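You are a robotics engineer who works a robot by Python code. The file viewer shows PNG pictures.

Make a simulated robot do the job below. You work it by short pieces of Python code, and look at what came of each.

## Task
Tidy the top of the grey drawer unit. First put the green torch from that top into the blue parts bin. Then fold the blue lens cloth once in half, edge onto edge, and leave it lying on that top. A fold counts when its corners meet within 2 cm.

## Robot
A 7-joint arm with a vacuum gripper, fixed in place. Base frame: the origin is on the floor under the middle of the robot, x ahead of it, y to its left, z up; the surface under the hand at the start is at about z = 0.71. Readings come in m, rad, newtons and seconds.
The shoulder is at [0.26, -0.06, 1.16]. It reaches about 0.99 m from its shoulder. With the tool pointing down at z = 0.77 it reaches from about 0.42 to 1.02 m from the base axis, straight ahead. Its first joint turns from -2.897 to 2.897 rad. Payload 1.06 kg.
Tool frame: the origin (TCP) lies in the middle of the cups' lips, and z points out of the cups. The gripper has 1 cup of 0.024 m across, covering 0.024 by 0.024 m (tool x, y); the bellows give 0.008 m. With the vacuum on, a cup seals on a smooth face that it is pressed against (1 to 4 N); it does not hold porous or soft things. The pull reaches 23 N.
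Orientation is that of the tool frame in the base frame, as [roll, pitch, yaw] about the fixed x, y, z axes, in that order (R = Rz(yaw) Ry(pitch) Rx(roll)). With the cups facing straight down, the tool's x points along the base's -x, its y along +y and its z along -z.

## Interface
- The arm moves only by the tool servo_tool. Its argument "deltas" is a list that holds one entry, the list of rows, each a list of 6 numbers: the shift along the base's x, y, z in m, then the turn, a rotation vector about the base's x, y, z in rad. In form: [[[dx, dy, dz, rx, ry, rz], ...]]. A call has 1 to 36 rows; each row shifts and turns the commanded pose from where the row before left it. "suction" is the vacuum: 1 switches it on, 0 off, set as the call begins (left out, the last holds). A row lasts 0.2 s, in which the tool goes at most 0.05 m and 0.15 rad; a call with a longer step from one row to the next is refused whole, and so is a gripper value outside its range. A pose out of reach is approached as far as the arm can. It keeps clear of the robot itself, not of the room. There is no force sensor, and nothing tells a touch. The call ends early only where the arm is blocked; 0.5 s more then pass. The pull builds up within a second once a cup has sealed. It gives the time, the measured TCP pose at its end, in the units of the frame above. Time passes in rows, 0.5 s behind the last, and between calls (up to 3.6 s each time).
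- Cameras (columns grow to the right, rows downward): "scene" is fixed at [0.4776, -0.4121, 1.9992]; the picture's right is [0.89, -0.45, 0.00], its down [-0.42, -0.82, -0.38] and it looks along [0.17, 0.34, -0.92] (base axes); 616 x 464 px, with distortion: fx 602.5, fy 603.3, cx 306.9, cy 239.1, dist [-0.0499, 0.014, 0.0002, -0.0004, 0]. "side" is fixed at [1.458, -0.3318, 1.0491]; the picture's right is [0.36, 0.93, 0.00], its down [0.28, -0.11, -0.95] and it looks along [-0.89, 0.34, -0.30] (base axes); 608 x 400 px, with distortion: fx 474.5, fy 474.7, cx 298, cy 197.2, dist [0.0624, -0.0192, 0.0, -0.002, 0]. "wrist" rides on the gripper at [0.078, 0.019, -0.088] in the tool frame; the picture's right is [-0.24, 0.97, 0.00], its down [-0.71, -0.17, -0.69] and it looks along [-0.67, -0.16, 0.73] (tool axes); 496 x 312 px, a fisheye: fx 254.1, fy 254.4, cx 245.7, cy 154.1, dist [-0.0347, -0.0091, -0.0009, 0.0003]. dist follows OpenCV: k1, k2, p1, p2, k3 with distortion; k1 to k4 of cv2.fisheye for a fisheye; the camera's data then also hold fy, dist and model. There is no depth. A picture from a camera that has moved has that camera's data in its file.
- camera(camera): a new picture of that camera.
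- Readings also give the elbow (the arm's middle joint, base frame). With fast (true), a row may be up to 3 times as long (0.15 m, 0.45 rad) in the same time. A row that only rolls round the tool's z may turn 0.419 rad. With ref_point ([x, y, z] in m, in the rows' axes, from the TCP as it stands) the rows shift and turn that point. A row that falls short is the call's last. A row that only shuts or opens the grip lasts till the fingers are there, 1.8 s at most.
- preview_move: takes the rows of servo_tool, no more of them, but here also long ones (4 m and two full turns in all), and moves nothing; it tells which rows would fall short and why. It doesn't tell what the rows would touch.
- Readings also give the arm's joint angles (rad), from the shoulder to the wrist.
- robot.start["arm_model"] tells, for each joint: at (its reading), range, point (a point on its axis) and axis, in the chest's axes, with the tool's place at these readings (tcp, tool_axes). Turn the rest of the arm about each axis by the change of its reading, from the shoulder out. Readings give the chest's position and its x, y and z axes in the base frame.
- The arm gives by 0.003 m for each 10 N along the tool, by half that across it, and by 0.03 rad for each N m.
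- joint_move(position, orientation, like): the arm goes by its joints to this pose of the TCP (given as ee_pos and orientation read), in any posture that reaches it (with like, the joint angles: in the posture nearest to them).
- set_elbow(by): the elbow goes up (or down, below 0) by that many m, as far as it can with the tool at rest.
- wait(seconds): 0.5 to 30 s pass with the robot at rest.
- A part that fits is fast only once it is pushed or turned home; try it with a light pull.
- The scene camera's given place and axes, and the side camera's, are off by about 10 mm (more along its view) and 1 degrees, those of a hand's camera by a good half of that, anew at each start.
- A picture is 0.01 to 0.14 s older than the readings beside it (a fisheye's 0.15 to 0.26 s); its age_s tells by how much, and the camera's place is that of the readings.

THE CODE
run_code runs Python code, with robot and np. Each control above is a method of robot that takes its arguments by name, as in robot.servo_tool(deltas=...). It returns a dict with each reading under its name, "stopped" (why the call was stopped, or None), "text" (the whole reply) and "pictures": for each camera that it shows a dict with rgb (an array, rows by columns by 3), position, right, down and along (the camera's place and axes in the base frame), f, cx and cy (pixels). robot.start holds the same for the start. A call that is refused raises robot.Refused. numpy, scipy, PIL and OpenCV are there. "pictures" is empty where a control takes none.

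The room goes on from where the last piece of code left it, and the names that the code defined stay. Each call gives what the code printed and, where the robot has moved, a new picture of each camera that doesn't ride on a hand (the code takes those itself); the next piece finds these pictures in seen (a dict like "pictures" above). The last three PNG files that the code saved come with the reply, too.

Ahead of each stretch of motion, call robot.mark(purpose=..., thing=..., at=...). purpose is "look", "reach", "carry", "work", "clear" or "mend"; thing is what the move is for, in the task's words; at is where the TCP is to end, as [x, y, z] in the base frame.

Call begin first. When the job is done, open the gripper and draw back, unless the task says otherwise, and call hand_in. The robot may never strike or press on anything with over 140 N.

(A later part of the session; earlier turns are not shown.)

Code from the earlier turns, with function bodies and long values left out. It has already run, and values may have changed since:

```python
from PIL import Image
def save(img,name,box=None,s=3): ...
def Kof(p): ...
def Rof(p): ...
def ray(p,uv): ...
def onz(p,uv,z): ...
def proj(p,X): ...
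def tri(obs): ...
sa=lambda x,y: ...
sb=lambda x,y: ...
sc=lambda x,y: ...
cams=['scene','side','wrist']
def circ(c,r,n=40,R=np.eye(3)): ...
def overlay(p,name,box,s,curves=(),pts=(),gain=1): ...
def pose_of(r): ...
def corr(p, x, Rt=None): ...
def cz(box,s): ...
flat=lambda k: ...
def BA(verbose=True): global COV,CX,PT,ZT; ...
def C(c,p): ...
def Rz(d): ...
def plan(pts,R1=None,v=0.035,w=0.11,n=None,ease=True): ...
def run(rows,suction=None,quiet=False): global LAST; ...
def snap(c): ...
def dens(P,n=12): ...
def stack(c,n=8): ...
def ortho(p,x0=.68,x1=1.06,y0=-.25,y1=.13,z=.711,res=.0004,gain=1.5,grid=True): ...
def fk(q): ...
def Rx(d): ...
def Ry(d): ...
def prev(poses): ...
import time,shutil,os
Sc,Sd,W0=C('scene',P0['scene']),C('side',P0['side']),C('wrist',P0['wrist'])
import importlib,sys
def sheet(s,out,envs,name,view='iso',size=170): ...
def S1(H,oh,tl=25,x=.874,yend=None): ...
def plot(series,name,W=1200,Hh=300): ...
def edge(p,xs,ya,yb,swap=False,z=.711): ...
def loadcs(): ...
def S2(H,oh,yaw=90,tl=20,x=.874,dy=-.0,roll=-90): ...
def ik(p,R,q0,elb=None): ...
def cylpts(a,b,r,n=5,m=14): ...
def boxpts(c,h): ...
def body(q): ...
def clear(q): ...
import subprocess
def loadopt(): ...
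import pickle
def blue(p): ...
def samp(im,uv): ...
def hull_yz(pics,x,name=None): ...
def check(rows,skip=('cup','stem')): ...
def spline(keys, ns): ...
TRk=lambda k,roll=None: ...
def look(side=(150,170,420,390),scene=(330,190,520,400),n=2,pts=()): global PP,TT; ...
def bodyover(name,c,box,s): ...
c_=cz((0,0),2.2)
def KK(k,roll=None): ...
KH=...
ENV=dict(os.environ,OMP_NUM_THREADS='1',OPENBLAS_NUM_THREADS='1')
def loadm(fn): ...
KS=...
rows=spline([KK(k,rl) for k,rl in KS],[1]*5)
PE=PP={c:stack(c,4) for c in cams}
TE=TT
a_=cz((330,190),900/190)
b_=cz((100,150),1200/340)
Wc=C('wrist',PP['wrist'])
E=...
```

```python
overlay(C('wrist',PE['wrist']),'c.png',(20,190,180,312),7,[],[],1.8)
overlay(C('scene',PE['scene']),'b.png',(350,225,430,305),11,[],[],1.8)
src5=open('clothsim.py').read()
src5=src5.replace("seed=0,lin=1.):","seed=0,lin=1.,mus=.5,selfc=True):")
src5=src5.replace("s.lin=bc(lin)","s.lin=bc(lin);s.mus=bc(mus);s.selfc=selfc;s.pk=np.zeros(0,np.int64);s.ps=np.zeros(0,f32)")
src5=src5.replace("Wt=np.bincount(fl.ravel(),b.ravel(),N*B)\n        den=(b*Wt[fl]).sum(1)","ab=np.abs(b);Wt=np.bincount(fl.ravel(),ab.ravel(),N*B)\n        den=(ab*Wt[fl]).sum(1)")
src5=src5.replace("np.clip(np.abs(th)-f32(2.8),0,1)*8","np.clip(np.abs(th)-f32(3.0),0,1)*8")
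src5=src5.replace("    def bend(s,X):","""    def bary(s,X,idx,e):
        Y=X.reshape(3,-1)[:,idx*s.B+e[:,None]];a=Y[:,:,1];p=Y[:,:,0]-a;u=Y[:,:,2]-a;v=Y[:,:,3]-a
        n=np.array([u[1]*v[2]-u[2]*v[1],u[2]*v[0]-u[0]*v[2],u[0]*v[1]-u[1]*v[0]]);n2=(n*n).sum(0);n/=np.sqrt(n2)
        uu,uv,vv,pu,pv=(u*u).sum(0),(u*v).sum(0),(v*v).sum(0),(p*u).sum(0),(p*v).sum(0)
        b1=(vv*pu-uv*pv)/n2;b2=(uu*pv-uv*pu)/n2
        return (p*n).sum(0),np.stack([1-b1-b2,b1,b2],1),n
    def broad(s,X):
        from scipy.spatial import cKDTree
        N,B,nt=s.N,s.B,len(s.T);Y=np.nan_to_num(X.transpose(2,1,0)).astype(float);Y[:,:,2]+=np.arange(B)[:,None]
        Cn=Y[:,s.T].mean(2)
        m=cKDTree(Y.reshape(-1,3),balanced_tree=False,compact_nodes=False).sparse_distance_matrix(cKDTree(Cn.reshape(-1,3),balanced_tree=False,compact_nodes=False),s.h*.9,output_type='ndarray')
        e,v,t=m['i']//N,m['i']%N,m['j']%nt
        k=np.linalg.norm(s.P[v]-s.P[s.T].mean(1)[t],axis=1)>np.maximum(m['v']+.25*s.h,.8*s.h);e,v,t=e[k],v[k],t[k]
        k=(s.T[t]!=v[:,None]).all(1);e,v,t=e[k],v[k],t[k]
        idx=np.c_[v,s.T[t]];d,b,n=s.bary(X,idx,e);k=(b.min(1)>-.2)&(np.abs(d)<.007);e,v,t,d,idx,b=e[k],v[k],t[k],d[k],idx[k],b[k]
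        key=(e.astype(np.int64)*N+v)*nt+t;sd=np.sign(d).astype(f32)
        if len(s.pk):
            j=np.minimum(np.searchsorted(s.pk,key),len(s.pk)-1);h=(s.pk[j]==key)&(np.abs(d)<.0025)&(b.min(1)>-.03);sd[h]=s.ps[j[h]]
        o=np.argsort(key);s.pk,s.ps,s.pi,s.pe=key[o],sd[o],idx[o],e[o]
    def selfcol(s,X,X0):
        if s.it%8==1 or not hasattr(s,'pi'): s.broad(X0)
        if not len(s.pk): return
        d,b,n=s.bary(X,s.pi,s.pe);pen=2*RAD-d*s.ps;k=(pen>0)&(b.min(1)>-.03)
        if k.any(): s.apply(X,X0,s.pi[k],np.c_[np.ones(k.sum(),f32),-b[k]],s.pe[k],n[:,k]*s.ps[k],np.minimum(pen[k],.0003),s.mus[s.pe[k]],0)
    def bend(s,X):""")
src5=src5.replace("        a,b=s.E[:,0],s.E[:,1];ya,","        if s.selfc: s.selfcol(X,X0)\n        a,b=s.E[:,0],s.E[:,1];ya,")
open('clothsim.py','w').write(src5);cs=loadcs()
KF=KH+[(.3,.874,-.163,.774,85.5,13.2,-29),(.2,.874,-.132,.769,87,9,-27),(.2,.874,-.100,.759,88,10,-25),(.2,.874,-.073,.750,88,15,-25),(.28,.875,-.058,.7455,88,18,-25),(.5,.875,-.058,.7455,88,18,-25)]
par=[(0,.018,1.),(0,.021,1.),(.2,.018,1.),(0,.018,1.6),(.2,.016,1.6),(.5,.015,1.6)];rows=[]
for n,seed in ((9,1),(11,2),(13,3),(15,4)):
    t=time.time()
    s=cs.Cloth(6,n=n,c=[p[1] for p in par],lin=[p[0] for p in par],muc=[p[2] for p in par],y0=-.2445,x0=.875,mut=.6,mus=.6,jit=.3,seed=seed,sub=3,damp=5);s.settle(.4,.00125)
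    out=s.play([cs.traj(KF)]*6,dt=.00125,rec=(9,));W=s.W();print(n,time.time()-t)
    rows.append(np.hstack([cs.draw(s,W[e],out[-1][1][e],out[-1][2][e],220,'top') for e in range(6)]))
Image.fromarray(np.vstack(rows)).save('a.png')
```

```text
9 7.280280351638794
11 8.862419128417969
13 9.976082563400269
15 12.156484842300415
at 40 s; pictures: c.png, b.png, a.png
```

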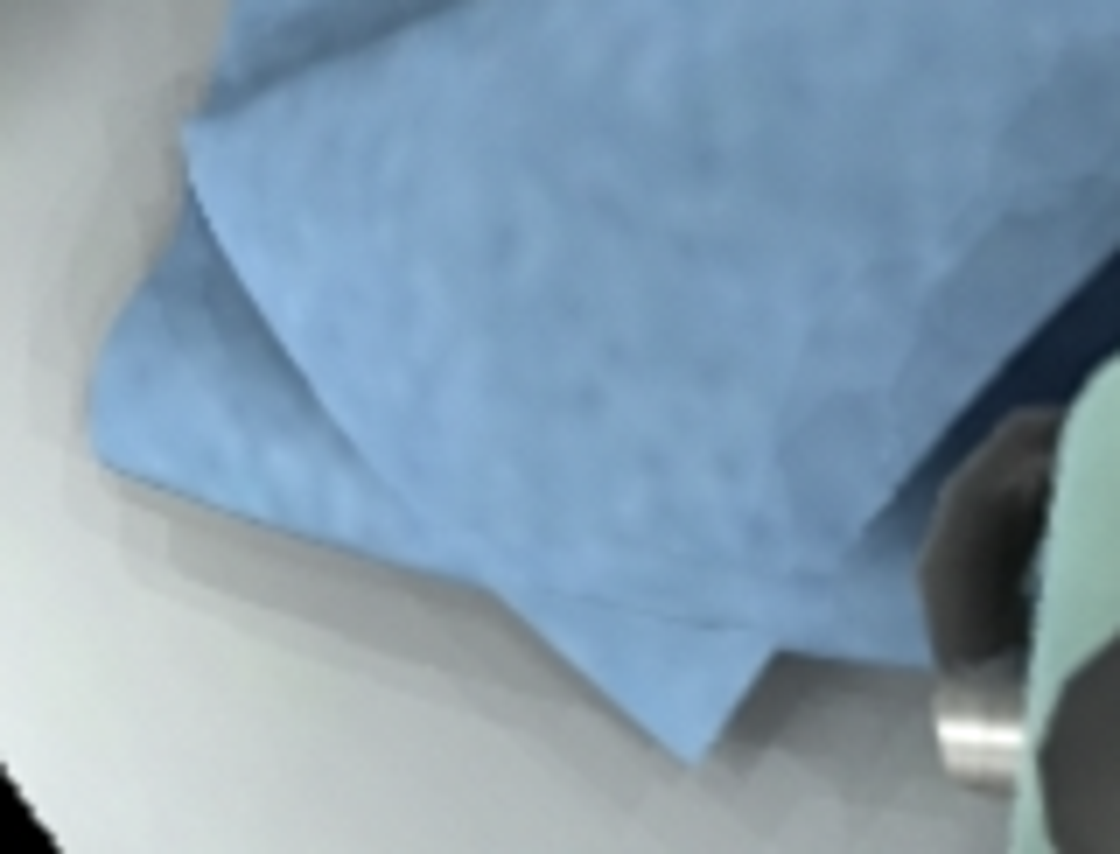

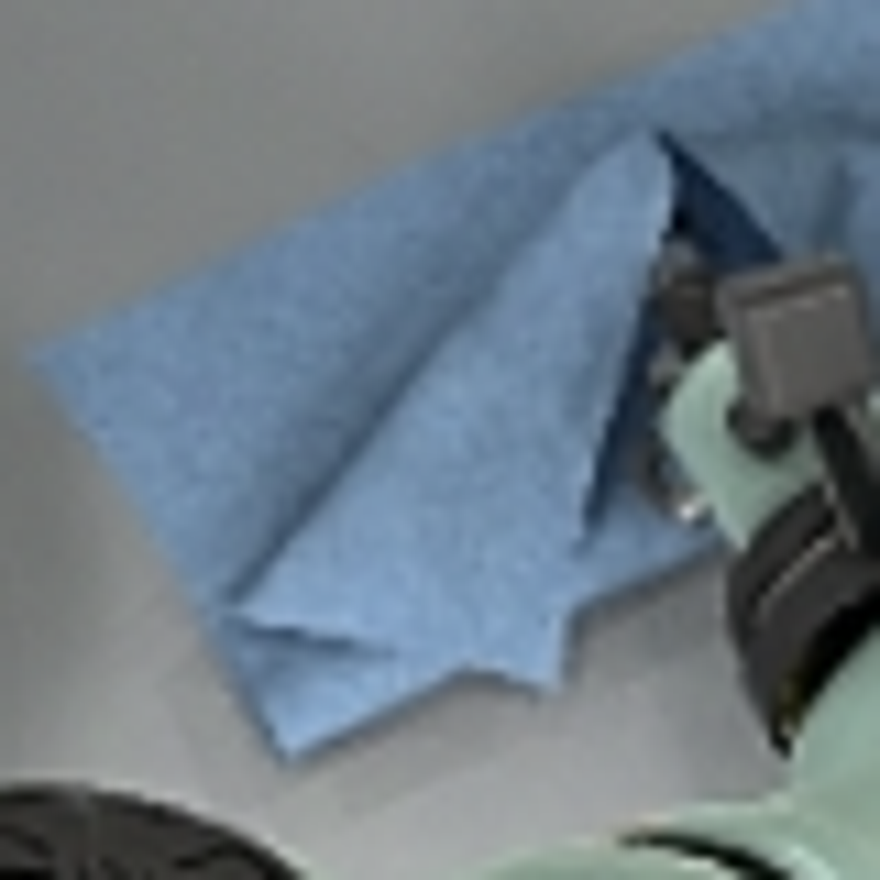

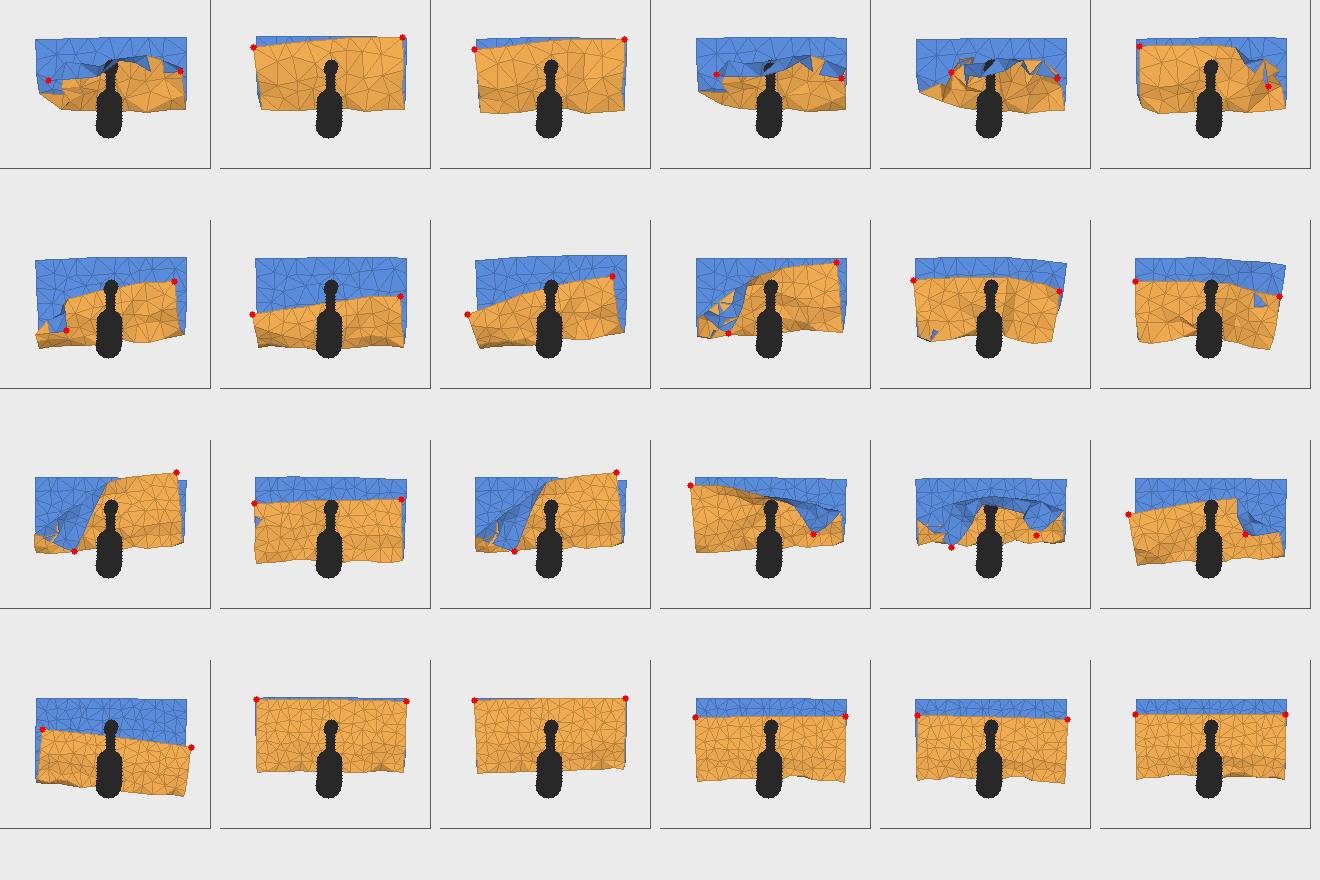

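```python
src6=open('clothsim.py').read()
src6=src6.replace("mus=.5,selfc=True):","mus=.5,selfc=True,comp=1.,ky=1e3,k2=0.):").replace("s.mus=bc(mus);","s.mus=bc(mus);s.comp=bc(comp);s.ky=bc(ky);s.k2=bc(k2);")
src6=src6.replace("d*=k*(1-l/m);","st=1-l/m;d*=k*np.where(st>0,st,st*s.comp);")
src6=src6.replace("tq=s.kh*(s.lin*th+(1-s.lin)*np.sin(th)+","el=s.lin*th+(1-s.lin)*np.sin(th);lim=s.ky*s.hw;s.tp=np.clip(s.tp,el-lim,el+lim)\n        tq=s.kh*(el-(1-s.k2)*s.tp+")
src6=src6.replace("s.it=0\n","s.it=0;s.tp=s.th.copy();s.hw=np.array([(ar(a,b,c)+ar(a,b,d))/np.linalg.norm(P[a]-P[b]) for a,b,c,d in Hn],f32)[:,None]\n")
open('clothsim.py','w').write(src6);cs=loadcs()
# lin,c,comp,yield curvature,k2
par=[(0,.017,.02,1e3,0),(0,.014,.02,1e3,0),(1,.012,.02,1e3,0),(1,.018,.02,40,.1),(1,.018,.005,40,.1),(1,.02,.02,20,.1)];rows=[]
for n,seed,kw in ((11,2,dict(jit=.2)),(13,3,dict(jit=.2)),(13,3,dict(alt=True,shear=.05)),(16,4,dict(jit=.2))):
    t=time.time();pa=np.array(par).T
    s=cs.Cloth(6,n=n,lin=pa[0],c=pa[1],comp=pa[2],ky=pa[3],k2=pa[4],muc=1.3,y0=-.2445,x0=.875,mut=.6,mus=.6,seed=seed,sub=3,damp=5,**kw);s.settle(.4,.00125)
    print((s.W()[:,::n].mean(1)[:,1:]-[-.215,.712]).round(3).tolist())
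    out=s.play([cs.traj(KF)]*6,dt=.00125,rec=(9,));W=s.W();print(n,time.time()-t)
    rows.append(np.hstack([cs.draw(s,W[e],out[-1][1][e],out[-1][2][e],220,'top') for e in range(6)]))
Image.fromarray(np.vstack(rows)).save('a.png')
```

```text
[[-0.011, -0.024], [-0.009, -0.024], [-0.008, -0.024], [-0.011, -0.024], [-0.01, -0.024], [-0.01, -0.024]]
11 10.162092208862305
[[-0.015, -0.024], [-0.011, -0.024], [-0.009, -0.025], [-0.015, -0.023], [-0.015, -0.023], [-0.014, -0.023]]
13 11.042123079299927
[[-0.015, -0.024], [-0.009, -0.025], [-0.008, -0.025], [-0.015, -0.023], [-0.015, -0.023], [-0.013, -0.023]]
13 11.15549921989441
[[-0.01, -0.028], [-0.008, -0.028], [-0.007, -0.028], [-0.01, -0.028], [-0.009, -0.028], [-0.009, -0.028]]
16 13.704825162887573
at 40 s; pictures: a.png
```

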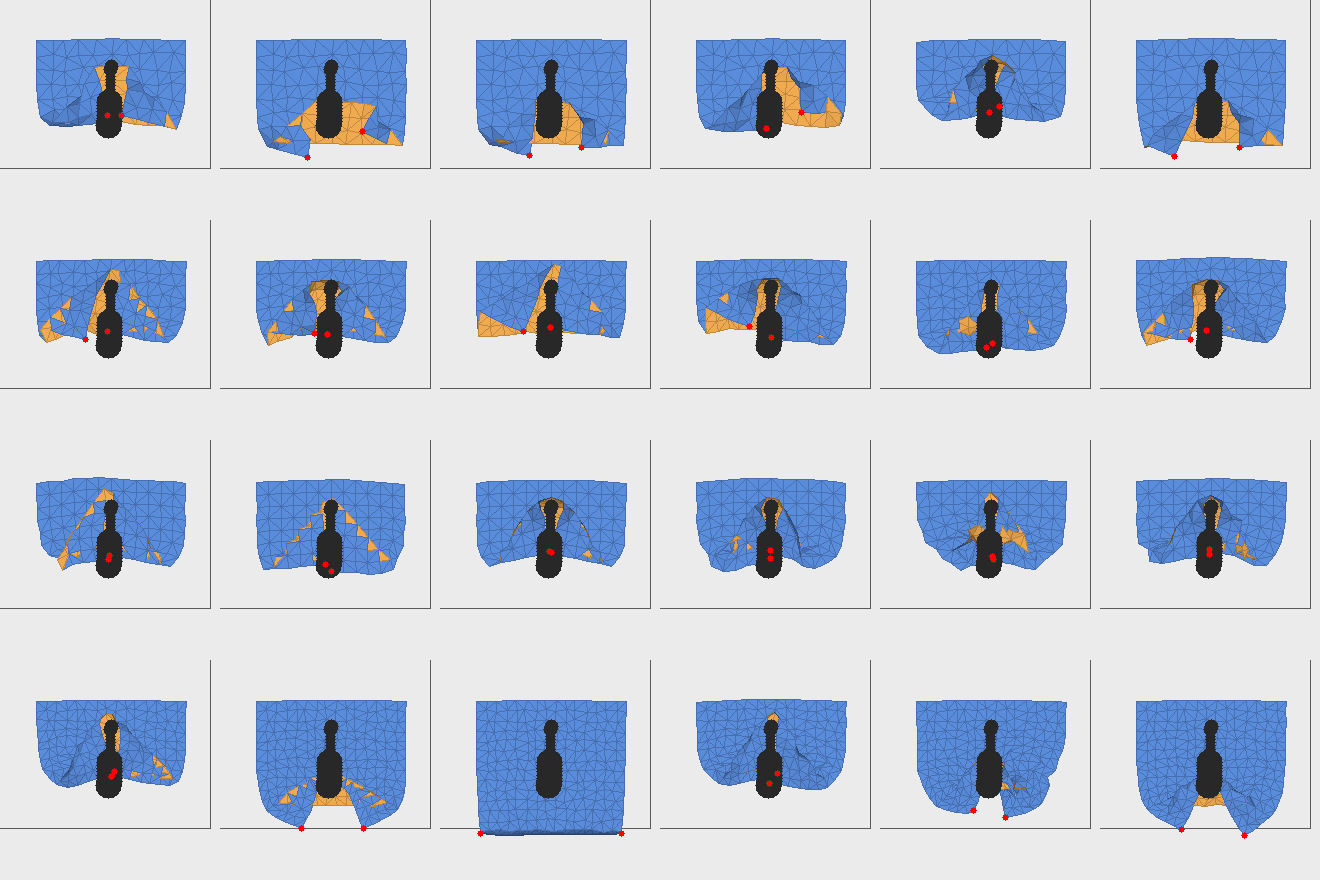

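```python
fit=r'''
import numpy as np,pickle,sys,time
import clothsim as cs
KH=%r
KF=%r
def along(W,ids,s,L=.218):
    t=s/L*(len(ids)-1);i=int(min(np.floor(t),len(ids)-2));return W[:,ids[i]]*(1-(t-i))+W[:,ids[i+1]]*(t-i)
def feats(s,W):
    n=s.n;le=np.arange(n)[::-1];ri=le+n*(n-1);fe=np.arange(n)*n
    return np.stack([W[:,0],W[:,n*(n-1)],along(W,le,.10),along(W,le,.143),along(W,ri,.10),along(W,ri,.147),along(W,fe,.118),W[:,n-1],W[:,-1]],1)
TG=np.array([[.822,-.137,.713],[.927,-.121,.7245],[.766,-.124,.715],[.769,-.097,.718],[.987,-.119,.715],[.981,-.089,.719],[.88,-.06,.776],[.765,-.027,.711],[.982,-.025,.711]])
def job(seed):
    rg=np.random.default_rng(seed);B=24;n=int(rg.choice([10,11,12,13,14,15]))
    mesh=[dict(jit=.2),dict(jit=.3),dict(alt=True),dict(jit=.1)][rg.integers(4)];mesh=dict(mesh,n=n,seed=int(rg.integers(1000)),sub=3,damp=float(rg.uniform(3,9)),x0=.875,y0=-.2445)
    lu=lambda a,b:np.exp(rg.uniform(np.log(a),np.log(b),B))
    p=dict(c=rg.uniform(.015,.023,B),lin=rg.uniform(0,1,B)**1.5,comp=lu(.08,1),shear=np.minimum(lu(.15,2),1),ky=lu(25,400),k2=rg.uniform(.1,.6,B),muc=rg.uniform(.9,1.8,B),mut=rg.uniform(.4,.85,B),mus=rg.uniform(.3,.9,B))
    s=cs.Cloth(B,**mesh,**p);s.settle(.4,.00125);h=s.W()[:,::n].mean(1)[:,1:]-[-.2355,.691]
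    out=s.play([cs.traj(KF)]*B,dt=.00125,rec=(2.64,9));W=out[0][0]
    e1=(np.linalg.norm(W[:,0]-[.8026,-.2303,.7027],axis=1)+np.linalg.norm(W[:,n*(n-1)]-[.9414,-.2235,.7085],axis=1))/2
    e2=np.sqrt(((feats(s,s.W())-TG)**2).sum(2).mean(1));e0=np.linalg.norm(h,axis=1)
    return [dict(e=(e0[b],e1[b],e2[b]),m=dict(mesh,**{k:float(v[b]) for k,v in p.items()}),X=s.X[:,:,b].copy(),th=s.th[:,b].copy(),tp=s.tp[:,b].copy()) for b in range(B)]
if __name__=='__main__':
    from multiprocessing import Pool
    R=[]
    with Pool(2) as P:
        for r in P.imap_unordered(job,range(56)):
            R+=r;pickle.dump(R,open('fit.tmp','wb'));import os;os.replace('fit.tmp','fit.pk');print(len(R),flush=True)
'''%(KH,KF)
open('fit.py','w').write(fit)
pr=subprocess.Popen([sys.executable,'fit.py'],stdout=open('opt.log','w'),stderr=subprocess.STDOUT,env=ENV,start_new_session=True)
try: pr.wait(timeout=570)
except Exception: pass
print(open('opt.log').read()[-200:])
def showfit(k=18):
    global FR
    FR=sorted(pickle.load(open('fit.pk','rb')),key=lambda r:np.nan_to_num(r['e'][2]+.3*r['e'][1]+.3*r['e'][0],nan=9));ims=[]
    for r in FR[:k]:
        print((np.array(r['e'])*1000).round(),{a:round(float(b),3) for a,b in r['m'].items() if a not in('sub','x0','y0','seed')})
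        s=cs.Cloth(1,**r['m']);s.X=r['X'][:,:,None];ims.append(cs.draw(s,s.W()[0],None,None,220,'top'))
    Image.fromarray(np.vstack([np.hstack(ims[i:i+6]) for i in range(0,k,6)])).save('a.png')
showfit()
```

```text
24
48
72
96
120
144
168
192
216
240
264
288
312
336
360
384
408
432
456
480
504
528
552
576
600
624
648
672
696
720
744
768
792
816
840
864
888
912
936
960
984
1008
1032
1056
1080

[12.  8.  7.] {'jit': 0.2, 'n': 15.0, 'damp': 6.115, 'c': 0.018, 'lin': 0.429, 'comp': 0.91, 'shear': 0.67, 'ky': 30.396, 'k2': 0.115, 'muc': 1.624, 'mut': 0.488, 'mus': 0.536}
[5. 9. 9.] {'jit': 0.3, 'n': 15.0, 'damp': 7.885, 'c': 0.02, 'lin': 0.29, 'comp': 0.106, 'shear': 1.0, 'ky': 41.732, 'k2': 0.38, 'muc': 1.524, 'mut': 0.488, 'mus': 0.779}
[ 6. 11. 10.] {'alt': 1.0, 'n': 13.0, 'damp': 8.652, 'c': 0.018, 'lin': 0.367, 'comp': 0.954, 'shear': 0.454, 'ky': 34.919, 'k2': 0.161, 'muc': 1.421, 'mut': 0.84, 'mus': 0.466}
[10. 11.  9.] {'jit': 0.3, 'n': 15.0, 'damp': 3.73, 'c': 0.015, 'lin': 0.645, 'comp': 0.799, 'shear': 0.276, 'ky': 55.811, 'k2': 0.587, 'muc': 1.485, 'mut': 0.826, 'mus': 0.878}
[ 1. 10. 12.] {'jit': 0.3, 'n': 13.0, 'damp': 4.136, 'c': 0.022, 'lin': 0.6, 'comp': 0.55, 'shear': 0.199, 'ky': 42.61, 'k2': 0.497, 'muc': 1.657, 'mut': 0.516, 'mus': 0.832}
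[ 4.  9. 12.] {'jit': 0.3, 'n': 12.0, 'damp': 6.448, 'c': 0.016, 'lin': 0.719, 'comp': 0.407, 'shear': 0.189, 'ky': 54.014, 'k2': 0.113, 'muc': 1.59, 'mut': 0.462, 'mus': 0.712}
[ 7. 11. 10.] {'jit': 0.2, 'n': 13.0, 'damp': 4.3, 'c': 0.017, 'lin': 0.256, 'comp': 0.141, 'shear': 0.537, 'ky': 44.955, 'k2': 0.174, 'muc': 1.32, 'mut': 0.404, 'mus': 0.681}
[ 8. 10. 10.] {'jit': 0.3, 'n': 15.0, 'damp': 3.73, 'c': 0.017, 'lin': 0.681, 'comp': 0.197, 'shear': 0.87, 'ky': 48.629, 'k2': 0.349, 'muc': 1.094, 'mut': 0.535, 'mus': 0.357}
[ 3. 10. 12.] {'jit': 0.3, 'n': 15.0, 'damp': 3.73, 'c': 0.019, 'lin': 0.298, 'comp': 0.991, 'shear': 1.0, 'ky': 48.883, 'k2': 0.422, 'muc': 0.979, 'mut': 0.686, 'mus': 0.825}
[ 2.  8. 13.] {'jit': 0.3, 'n': 15.0, 'damp': 3.73, 'c': 0.021, 'lin': 0.976, 'comp': 0.306, 'shear': 0.608, 'ky': 29.863, 'k2': 0.193, 'muc': 1.166, 'mut': 0.826, 'mus': 0.767}
[ 2.  9. 13.] {'jit': 0.2, 'n': 12.0, 'damp': 8.363, 'c': 0.02, 'lin': 0.852, 'comp': 0.145, 'shear': 1.0, 'ky': 35.8, 'k2': 0.313, 'muc': 1.64, 'mut': 0.552, 'mus': 0.707}
[ 2.  6. 14.] {'jit': 0.1, 'n': 14.0, 'damp': 6.092, 'c': 0.022, 'lin': 0.584, 'comp': 0.404, 'shear': 0.425, 'ky': 29.301, 'k2': 0.209, 'muc': 1.65, 'mut': 0.474, 'mus': 0.551}
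[ 9. 10. 11.] {'jit': 0.3, 'n': 15.0, 'damp': 3.73, 'c': 0.016, 'lin': 0.035, 'comp': 0.259, 'shear': 1.0, 'ky': 169.416, 'k2': 0.378, 'muc': 1.482, 'mut': 0.716, 'mus': 0.677}
[ 8. 11. 11.] {'jit': 0.1, 'n': 13.0, 'damp': 7.594, 'c': 0.016, 'lin': 0.381, 'comp': 0.919, 'shear': 0.71, 'ky': 34.189, 'k2': 0.459, 'muc': 1.545, 'mut': 0.743, 'mus': 0.306}
[ 2. 10. 13.] {'jit': 0.3, 'n': 13.0, 'damp': 4.136, 'c': 0.022, 'lin': 0.687, 'comp': 0.605, 'shear': 0.183, 'ky': 37.907, 'k2': 0.448, 'muc': 1.265, 'mut': 0.459, 'mus': 0.499}
[ 1.  6. 15.] {'jit': 0.1, 'n': 13.0, 'damp': 7.036, 'c': 0.021, 'lin': 0.629, 'comp': 0.441, 'shear': 0.174, 'ky': 31.661, 'k2': 0.551, 'muc': 1.254, 'mut': 0.794, 'mus': 0.837}
[ 5.  8. 13.] {'alt': 1.0, 'n': 13.0, 'damp': 3.564, 'c': 0.018, 'lin': 0.584, 'comp': 0.1, 'shear': 1.0, 'ky': 61.784, 'k2': 0.348, 'muc': 1.04, 'mut': 0.464, 'mus': 0.786}
[ 3.  9. 13.] {'jit': 0.2, 'n': 12.0, 'damp': 8.363, 'c': 0.019, 'lin': 0.614, 'comp': 0.377, 'shear': 0.228, 'ky': 127.761, 'k2': 0.502, 'muc': 1.782, 'mut': 0.567, 'mus': 0.745}
at 40 s; pictures: a.png
```

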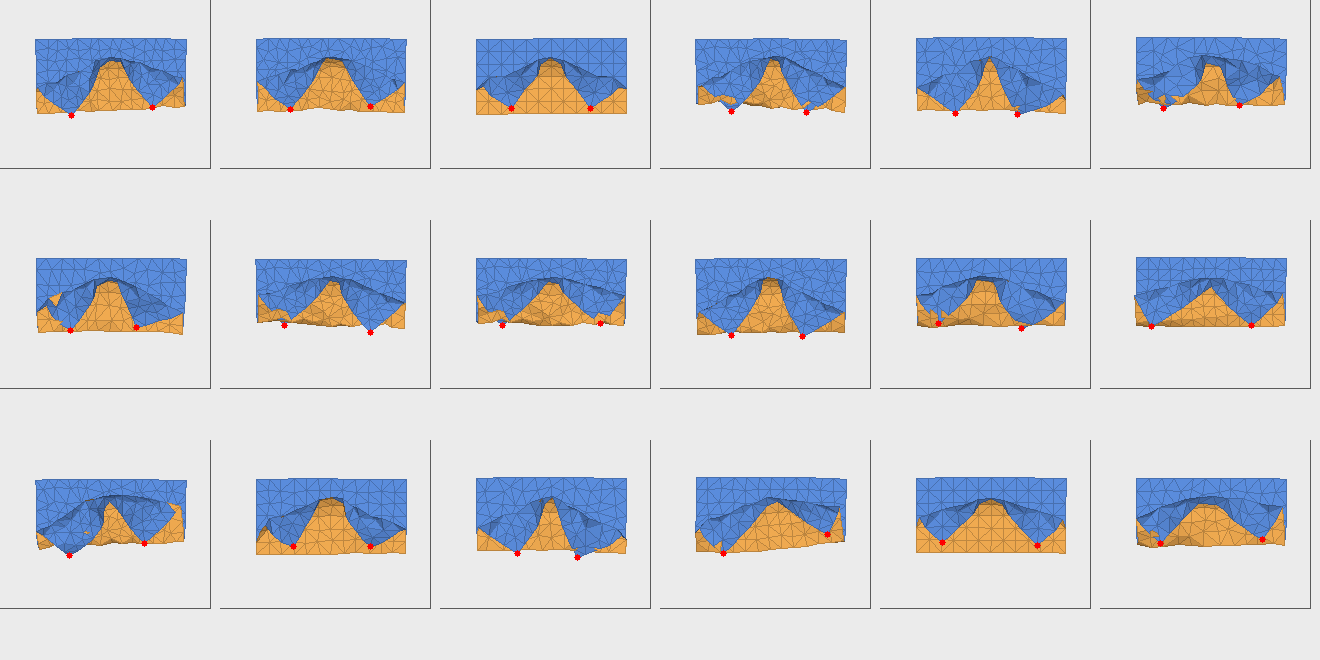

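```python
pr.wait(timeout=300);showfit();
ens=[r for r in FR[:14]];pickle.dump(ens,open('ens.pk','wb'))
def inst(r,B):
    s=cs.Cloth(B,**r['m']);s.X=np.repeat(r['X'][:,:,None],B,2);s.th=np.repeat(r['th'][:,None],B,1);s.tp=np.repeat(r['tp'][:,None],B,1);return s
K0=(0,.875,-.058,.7455,88,18,-25)
def mk(L): return [K0]+[tuple(k)+(-25,) for k in L]
MV=[mk([(.5,.91,-.055,.738,80,25),(.5,.96,-.035,.735,75,28),(.6,.89,-.06,.735,88,28),(.5,.83,-.055,.735,95,28),(.5,.78,-.025,.735,100,28),(.5,.77,-.02,.79,100,50),(.3,.77,-.02,.79,100,50)]),
    mk([(.5,.84,-.058,.738,95,25),(.5,.785,-.035,.735,100,28),(.6,.86,-.06,.735,88,28),(.5,.92,-.055,.735,82,28),(.5,.97,-.025,.735,75,28),(.5,.98,-.02,.79,75,50),(.3,.98,-.02,.79,75,50)]),
    mk([(.5,.875,-.045,.735,88,35),(.5,.875,-.03,.728,88,60),(.6,.875,-.01,.728,88,80),(.5,.875,-.0,.78,88,80),(.5,.875,0,.8,88,80),(.5,.875,0,.8,88,80),(.3,.875,0,.8,88,80)]),
    mk([(.5,.90,-.06,.75,88,18),(.5,.925,-.055,.75,88,18),(.6,.87,-.06,.745,88,20),(.5,.82,-.055,.742,95,22),(.5,.78,-.025,.735,100,28),(.5,.77,-.02,.79,100,50),(.3,.77,-.02,.79,100,50)])]
sh=[[] for _ in MV]
for r in ens[:4]:
    s=inst(r,len(MV));out=s.play([cs.traj(k) for k in MV],dt=.00125,rec=(.5,1,1.6,2.1,2.6,9));print((cs.errs(s)*1000).round().reshape(len(MV),-1)[:,[0,1,3,4]].tolist())
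    for e in range(len(MV)): sh[e].append(np.hstack([cs.draw(s,W[e],p[e],R[e],200,'top')[:140] for W,p,R in out]))
Image.fromarray(np.vstack(sh[0]+sh[1])).save('a.png');Image.fromarray(np.vstack(sh[2]+sh[3])).save('b.png')
```

```text
[12.  8.  7.] {'jit': 0.2, 'n': 15.0, 'damp': 6.115, 'c': 0.018, 'lin': 0.429, 'comp': 0.91, 'shear': 0.67, 'ky': 30.396, 'k2': 0.115, 'muc': 1.624, 'mut': 0.488, 'mus': 0.536}
[5. 9. 9.] {'jit': 0.3, 'n': 15.0, 'damp': 7.885, 'c': 0.02, 'lin': 0.29, 'comp': 0.106, 'shear': 1.0, 'ky': 41.732, 'k2': 0.38, 'muc': 1.524, 'mut': 0.488, 'mus': 0.779}
[ 6. 11. 10.] {'alt': 1.0, 'n': 13.0, 'damp': 8.652, 'c': 0.018, 'lin': 0.367, 'comp': 0.954, 'shear': 0.454, 'ky': 34.919, 'k2': 0.161, 'muc': 1.421, 'mut': 0.84, 'mus': 0.466}
[10. 11.  9.] {'jit': 0.3, 'n': 15.0, 'damp': 3.73, 'c': 0.015, 'lin': 0.645, 'comp': 0.799, 'shear': 0.276, 'ky': 55.811, 'k2': 0.587, 'muc': 1.485, 'mut': 0.826, 'mus': 0.878}
[ 1. 10. 12.] {'jit': 0.3, 'n': 13.0, 'damp': 4.136, 'c': 0.022, 'lin': 0.6, 'comp': 0.55, 'shear': 0.199, 'ky': 42.61, 'k2': 0.497, 'muc': 1.657, 'mut': 0.516, 'mus': 0.832}
[ 4.  9. 12.] {'jit': 0.3, 'n': 12.0, 'damp': 6.448, 'c': 0.016, 'lin': 0.719, 'comp': 0.407, 'shear': 0.189, 'ky': 54.014, 'k2': 0.113, 'muc': 1.59, 'mut': 0.462, 'mus': 0.712}
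[ 7. 11. 10.] {'jit': 0.2, 'n': 13.0, 'damp': 4.3, 'c': 0.017, 'lin': 0.256, 'comp': 0.141, 'shear': 0.537, 'ky': 44.955, 'k2': 0.174, 'muc': 1.32, 'mut': 0.404, 'mus': 0.681}
[ 8. 10. 10.] {'jit': 0.3, 'n': 15.0, 'damp': 3.73, 'c': 0.017, 'lin': 0.681, 'comp': 0.197, 'shear': 0.87, 'ky': 48.629, 'k2': 0.349, 'muc': 1.094, 'mut': 0.535, 'mus': 0.357}
[ 3. 10. 12.] {'jit': 0.3, 'n': 15.0, 'damp': 3.73, 'c': 0.019, 'lin': 0.298, 'comp': 0.991, 'shear': 1.0, 'ky': 48.883, 'k2': 0.422, 'muc': 0.979, 'mut': 0.686, 'mus': 0.825}
[ 2.  8. 13.] {'jit': 0.3, 'n': 15.0, 'damp': 3.73, 'c': 0.021, 'lin': 0.976, 'comp': 0.306, 'shear': 0.608, 'ky': 29.863, 'k2': 0.193, 'muc': 1.166, 'mut': 0.826, 'mus': 0.767}
[ 2.  9. 13.] {'jit': 0.2, 'n': 12.0, 'damp': 8.363, 'c': 0.02, 'lin': 0.852, 'comp': 0.145, 'shear': 1.0, 'ky': 35.8, 'k2': 0.313, 'muc': 1.64, 'mut': 0.552, 'mus': 0.707}
[ 8.  9. 11.] {'jit': 0.1, 'n': 13.0, 'damp': 4.635, 'c': 0.018, 'lin': 0.048, 'comp': 0.208, 'shear': 0.158, 'ky': 29.29, 'k2': 0.386, 'muc': 1.326, 'mut': 0.698, 'mus': 0.845}
[ 2.  6. 14.] {'jit': 0.1, 'n': 14.0, 'damp': 6.092, 'c': 0.022, 'lin': 0.584, 'comp': 0.404, 'shear': 0.425, 'ky': 29.301, 'k2': 0.209, 'muc': 1.65, 'mut': 0.474, 'mus': 0.551}
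[ 9. 10. 11.] {'jit': 0.3, 'n': 15.0, 'damp': 3.73, 'c': 0.016, 'lin': 0.035, 'comp': 0.259, 'shear': 1.0, 'ky': 169.416, 'k2': 0.378, 'muc': 1.482, 'mut': 0.716, 'mus': 0.677}
[ 8. 11. 11.] {'jit': 0.1, 'n': 13.0, 'damp': 7.594, 'c': 0.016, 'lin': 0.381, 'comp': 0.919, 'shear': 0.71, 'ky': 34.189, 'k2': 0.459, 'muc': 1.545, 'mut': 0.743, 'mus': 0.306}
[ 2. 10. 13.] {'jit': 0.3, 'n': 13.0, 'damp': 4.136, 'c': 0.022, 'lin': 0.687, 'comp': 0.605, 'shear': 0.183, 'ky': 37.907, 'k2': 0.448, 'muc': 1.265, 'mut': 0.459, 'mus': 0.499}
[ 1.  6. 15.] {'jit': 0.1, 'n': 13.0, 'damp': 7.036, 'c': 0.021, 'lin': 0.629, 'comp': 0.441, 'shear': 0.174, 'ky': 31.661, 'k2': 0.551, 'muc': 1.254, 'mut': 0.794, 'mus': 0.837}
[ 5.  8. 13.] {'alt': 1.0, 'n': 13.0, 'damp': 3.564, 'c': 0.018, 'lin': 0.584, 'comp': 0.1, 'shear': 1.0, 'ky': 61.784, 'k2': 0.348, 'muc': 1.04, 'mut': 0.464, 'mus': 0.786}
[[98.0, -55.0, 45.0, -60.0], [-55.0, -45.0, -92.0, -26.0], [81.0, -41.0, -60.0, -40.0], [35.0, -109.0, -71.0, -44.0]]
[[-2.0, 7.0, -6.0, 2.0], [-31.0, -50.0, -54.0, 44.0], [-0.0, 20.0, -1.0, 20.0], [-0.0, 7.0, -2.0, 0.0]]
[[73.0, -74.0, -71.0, -76.0], [-5.0, -10.0, -74.0, -76.0], [72.0, -73.0, -72.0, -74.0], [73.0, -74.0, -72.0, -74.0]]
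[[72.0, 48.0, -50.0, -79.0], [39.0, -77.0, -84.0, 81.0], [58.0, -27.0, -66.0, -57.0], [76.0, 53.0, -50.0, -109.0]]
at 40 s; pictures: a.png, b.png
```

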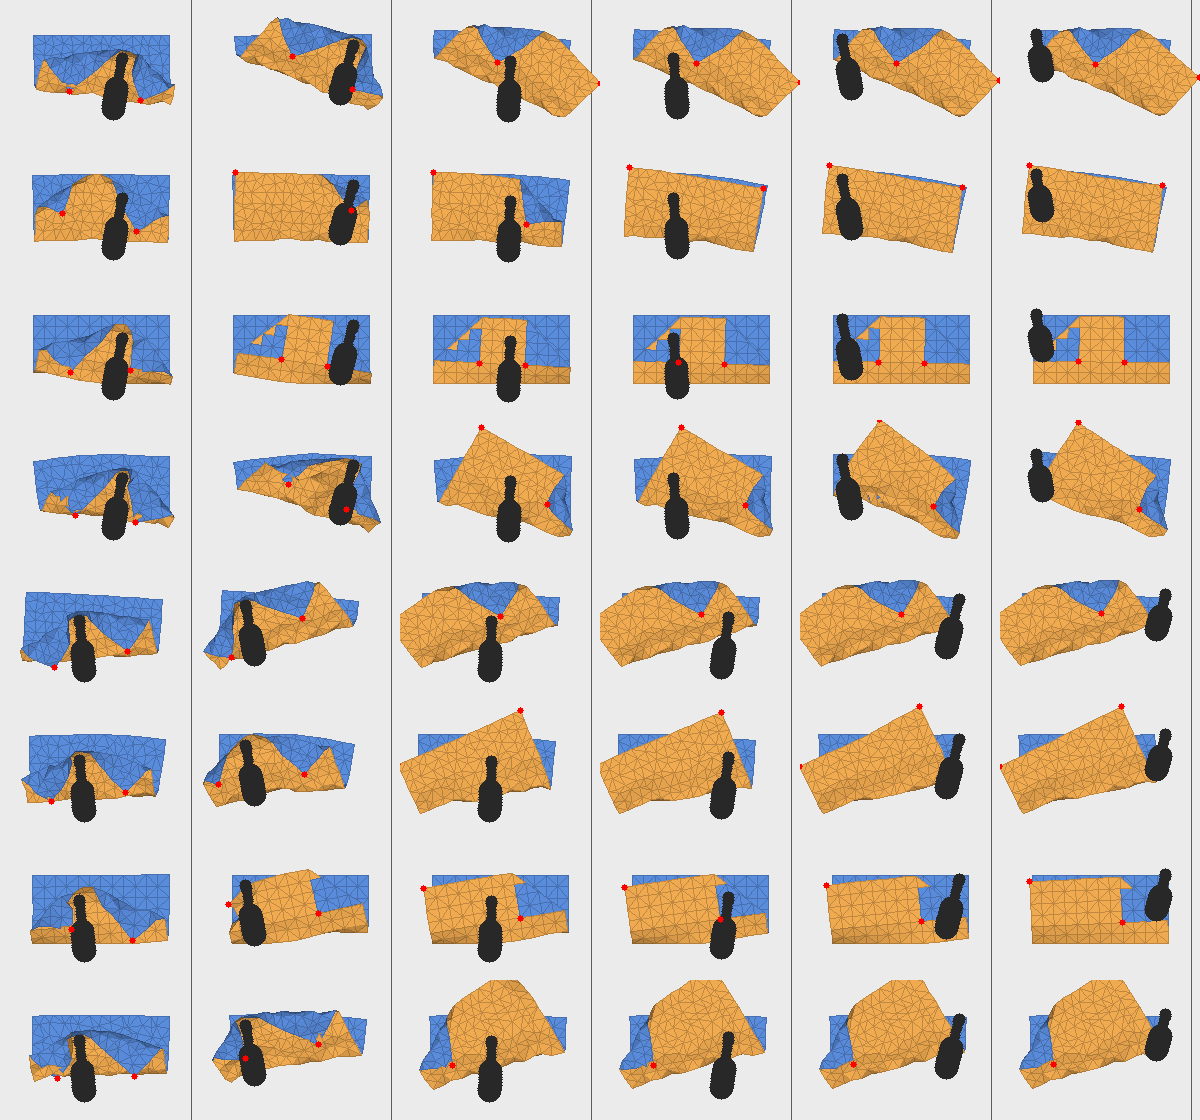

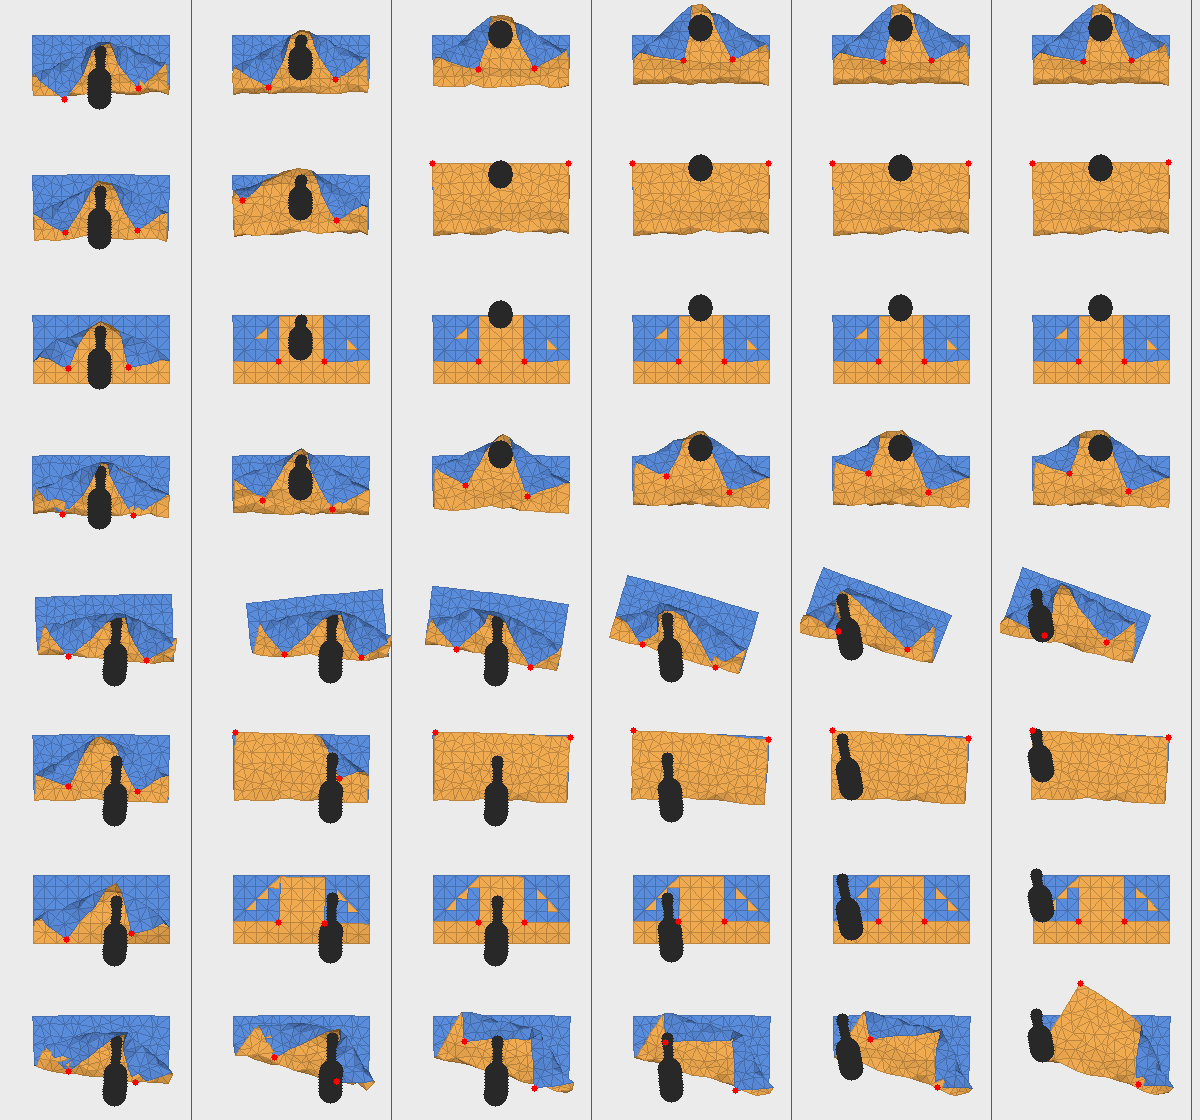

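```python
def curve3(p1,uv1,p2,poly2):
    out=[];Q=dens(np.array(poly2,float),25)
    for uv in uv1:
        T_=[tri([(p1,uv),(p2,q)]) for q in Q];i=int(np.argmin([t[1][0] for t in T_]));out.append(np.r_[T_[i][0],T_[i][1][0]])
    return np.array(out)
sz=cz((275,235),10);scz=cz((350,225),11)
Lw=[c_(*q) for q in [(564,255),(556,310),(520,370),(470,425),(400,500),(320,580),(262,657)]]
Rw=[c_(*q) for q in [(564,255),(595,305),(615,400),(620,500),(660,570),(700,628)]]
Wc=C('wrist',PE['wrist'])
cl=curve3(Wc,Lw,Sc,[scz(*q) for q in [(660,135),(672,180),(668,215),(630,320),(590,470),(575,560),(555,690)]]);print(cl)
cr=curve3(Wc,Rw,Sd,[sz(*q) for q in [(540,90),(470,200),(420,310),(390,440),(330,570),(270,650)]]);print(cr)
print(np.linalg.norm(np.diff(cl[:,:3],axis=0),axis=1).sum(),np.linalg.norm(np.diff(cr[:,:3],axis=0),axis=1).sum())
print('right hinge',curve3(Wc,[c_(*q) for q in [(620,315),(700,395),(770,450),(836,497)]],Sd,[sz(*q) for q in [(560,100),(600,250),(640,430),(660,600),(680,820)]]))
print('right side edge',curve3(Wc,[c_(*q) for q in [(830,513),(790,548),(745,585)]],Sd,[sz(*q) for q in [(670,810),(560,755),(420,695),(270,650)]]))
print('profile at x=.985',[ (lambda o,d:(o+d*(.985-o[0])/d[0])[1:].round(4).tolist())(*ray(Sd,sz(*q))) for q in [(465,955),(440,920),(480,875),(530,862),(600,895),(650,885),(680,835),(660,800)]])
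overlay(C('wrist',PE['wrist']),'c.png',(180,100,400,300),5.5,[circ(TE[0],.012,R=TE[1])],[],2.2)
```

```text
[[ 0.8776 -0.0633  0.7825  0.    ]
 [ 0.8783 -0.0683  0.7742  0.    ]
 [ 0.8743 -0.075   0.7637  0.0001]
 [ 0.8673 -0.0817  0.7526  0.0002]
 [ 0.8551 -0.0948  0.7378  0.0002]
 [ 0.8395 -0.1133  0.733   0.0001]
 [ 0.8247 -0.1343  0.721   0.0001]]
[[ 0.8788 -0.06    0.7765  0.0011]
 [ 0.8849 -0.0665  0.7748  0.0001]
 [ 0.8916 -0.0788  0.764   0.    ]
 [ 0.9    -0.0918  0.7418  0.0001]
 [ 0.9138 -0.1058  0.7303  0.    ]
 [ 0.9268 -0.1206  0.7249  0.    ]]
0.1137966300844483 0.09707593786456337
right hinge [[ 0.8941 -0.0596  0.7619  0.    ]
 [ 0.9222 -0.0648  0.7397  0.    ]
 [ 0.9484 -0.0745  0.7295  0.0001]
 [ 0.9768 -0.0865  0.7232  0.0001]]
right side edge [[ 0.9749 -0.091   0.7216  0.0001]
 [ 0.9572 -0.101   0.7229  0.0001]
 [ 0.9415 -0.1102  0.723   0.    ]]
profile at x=.985 [[-0.1194, 0.7111], [-0.1229, 0.7168], [-0.1176, 0.7218], [-0.1108, 0.7221], [-0.101, 0.7153], [-0.094, 0.7151], [-0.09, 0.7213], [-0.093, 0.7269]]
at 40 s; pictures: c.png
```

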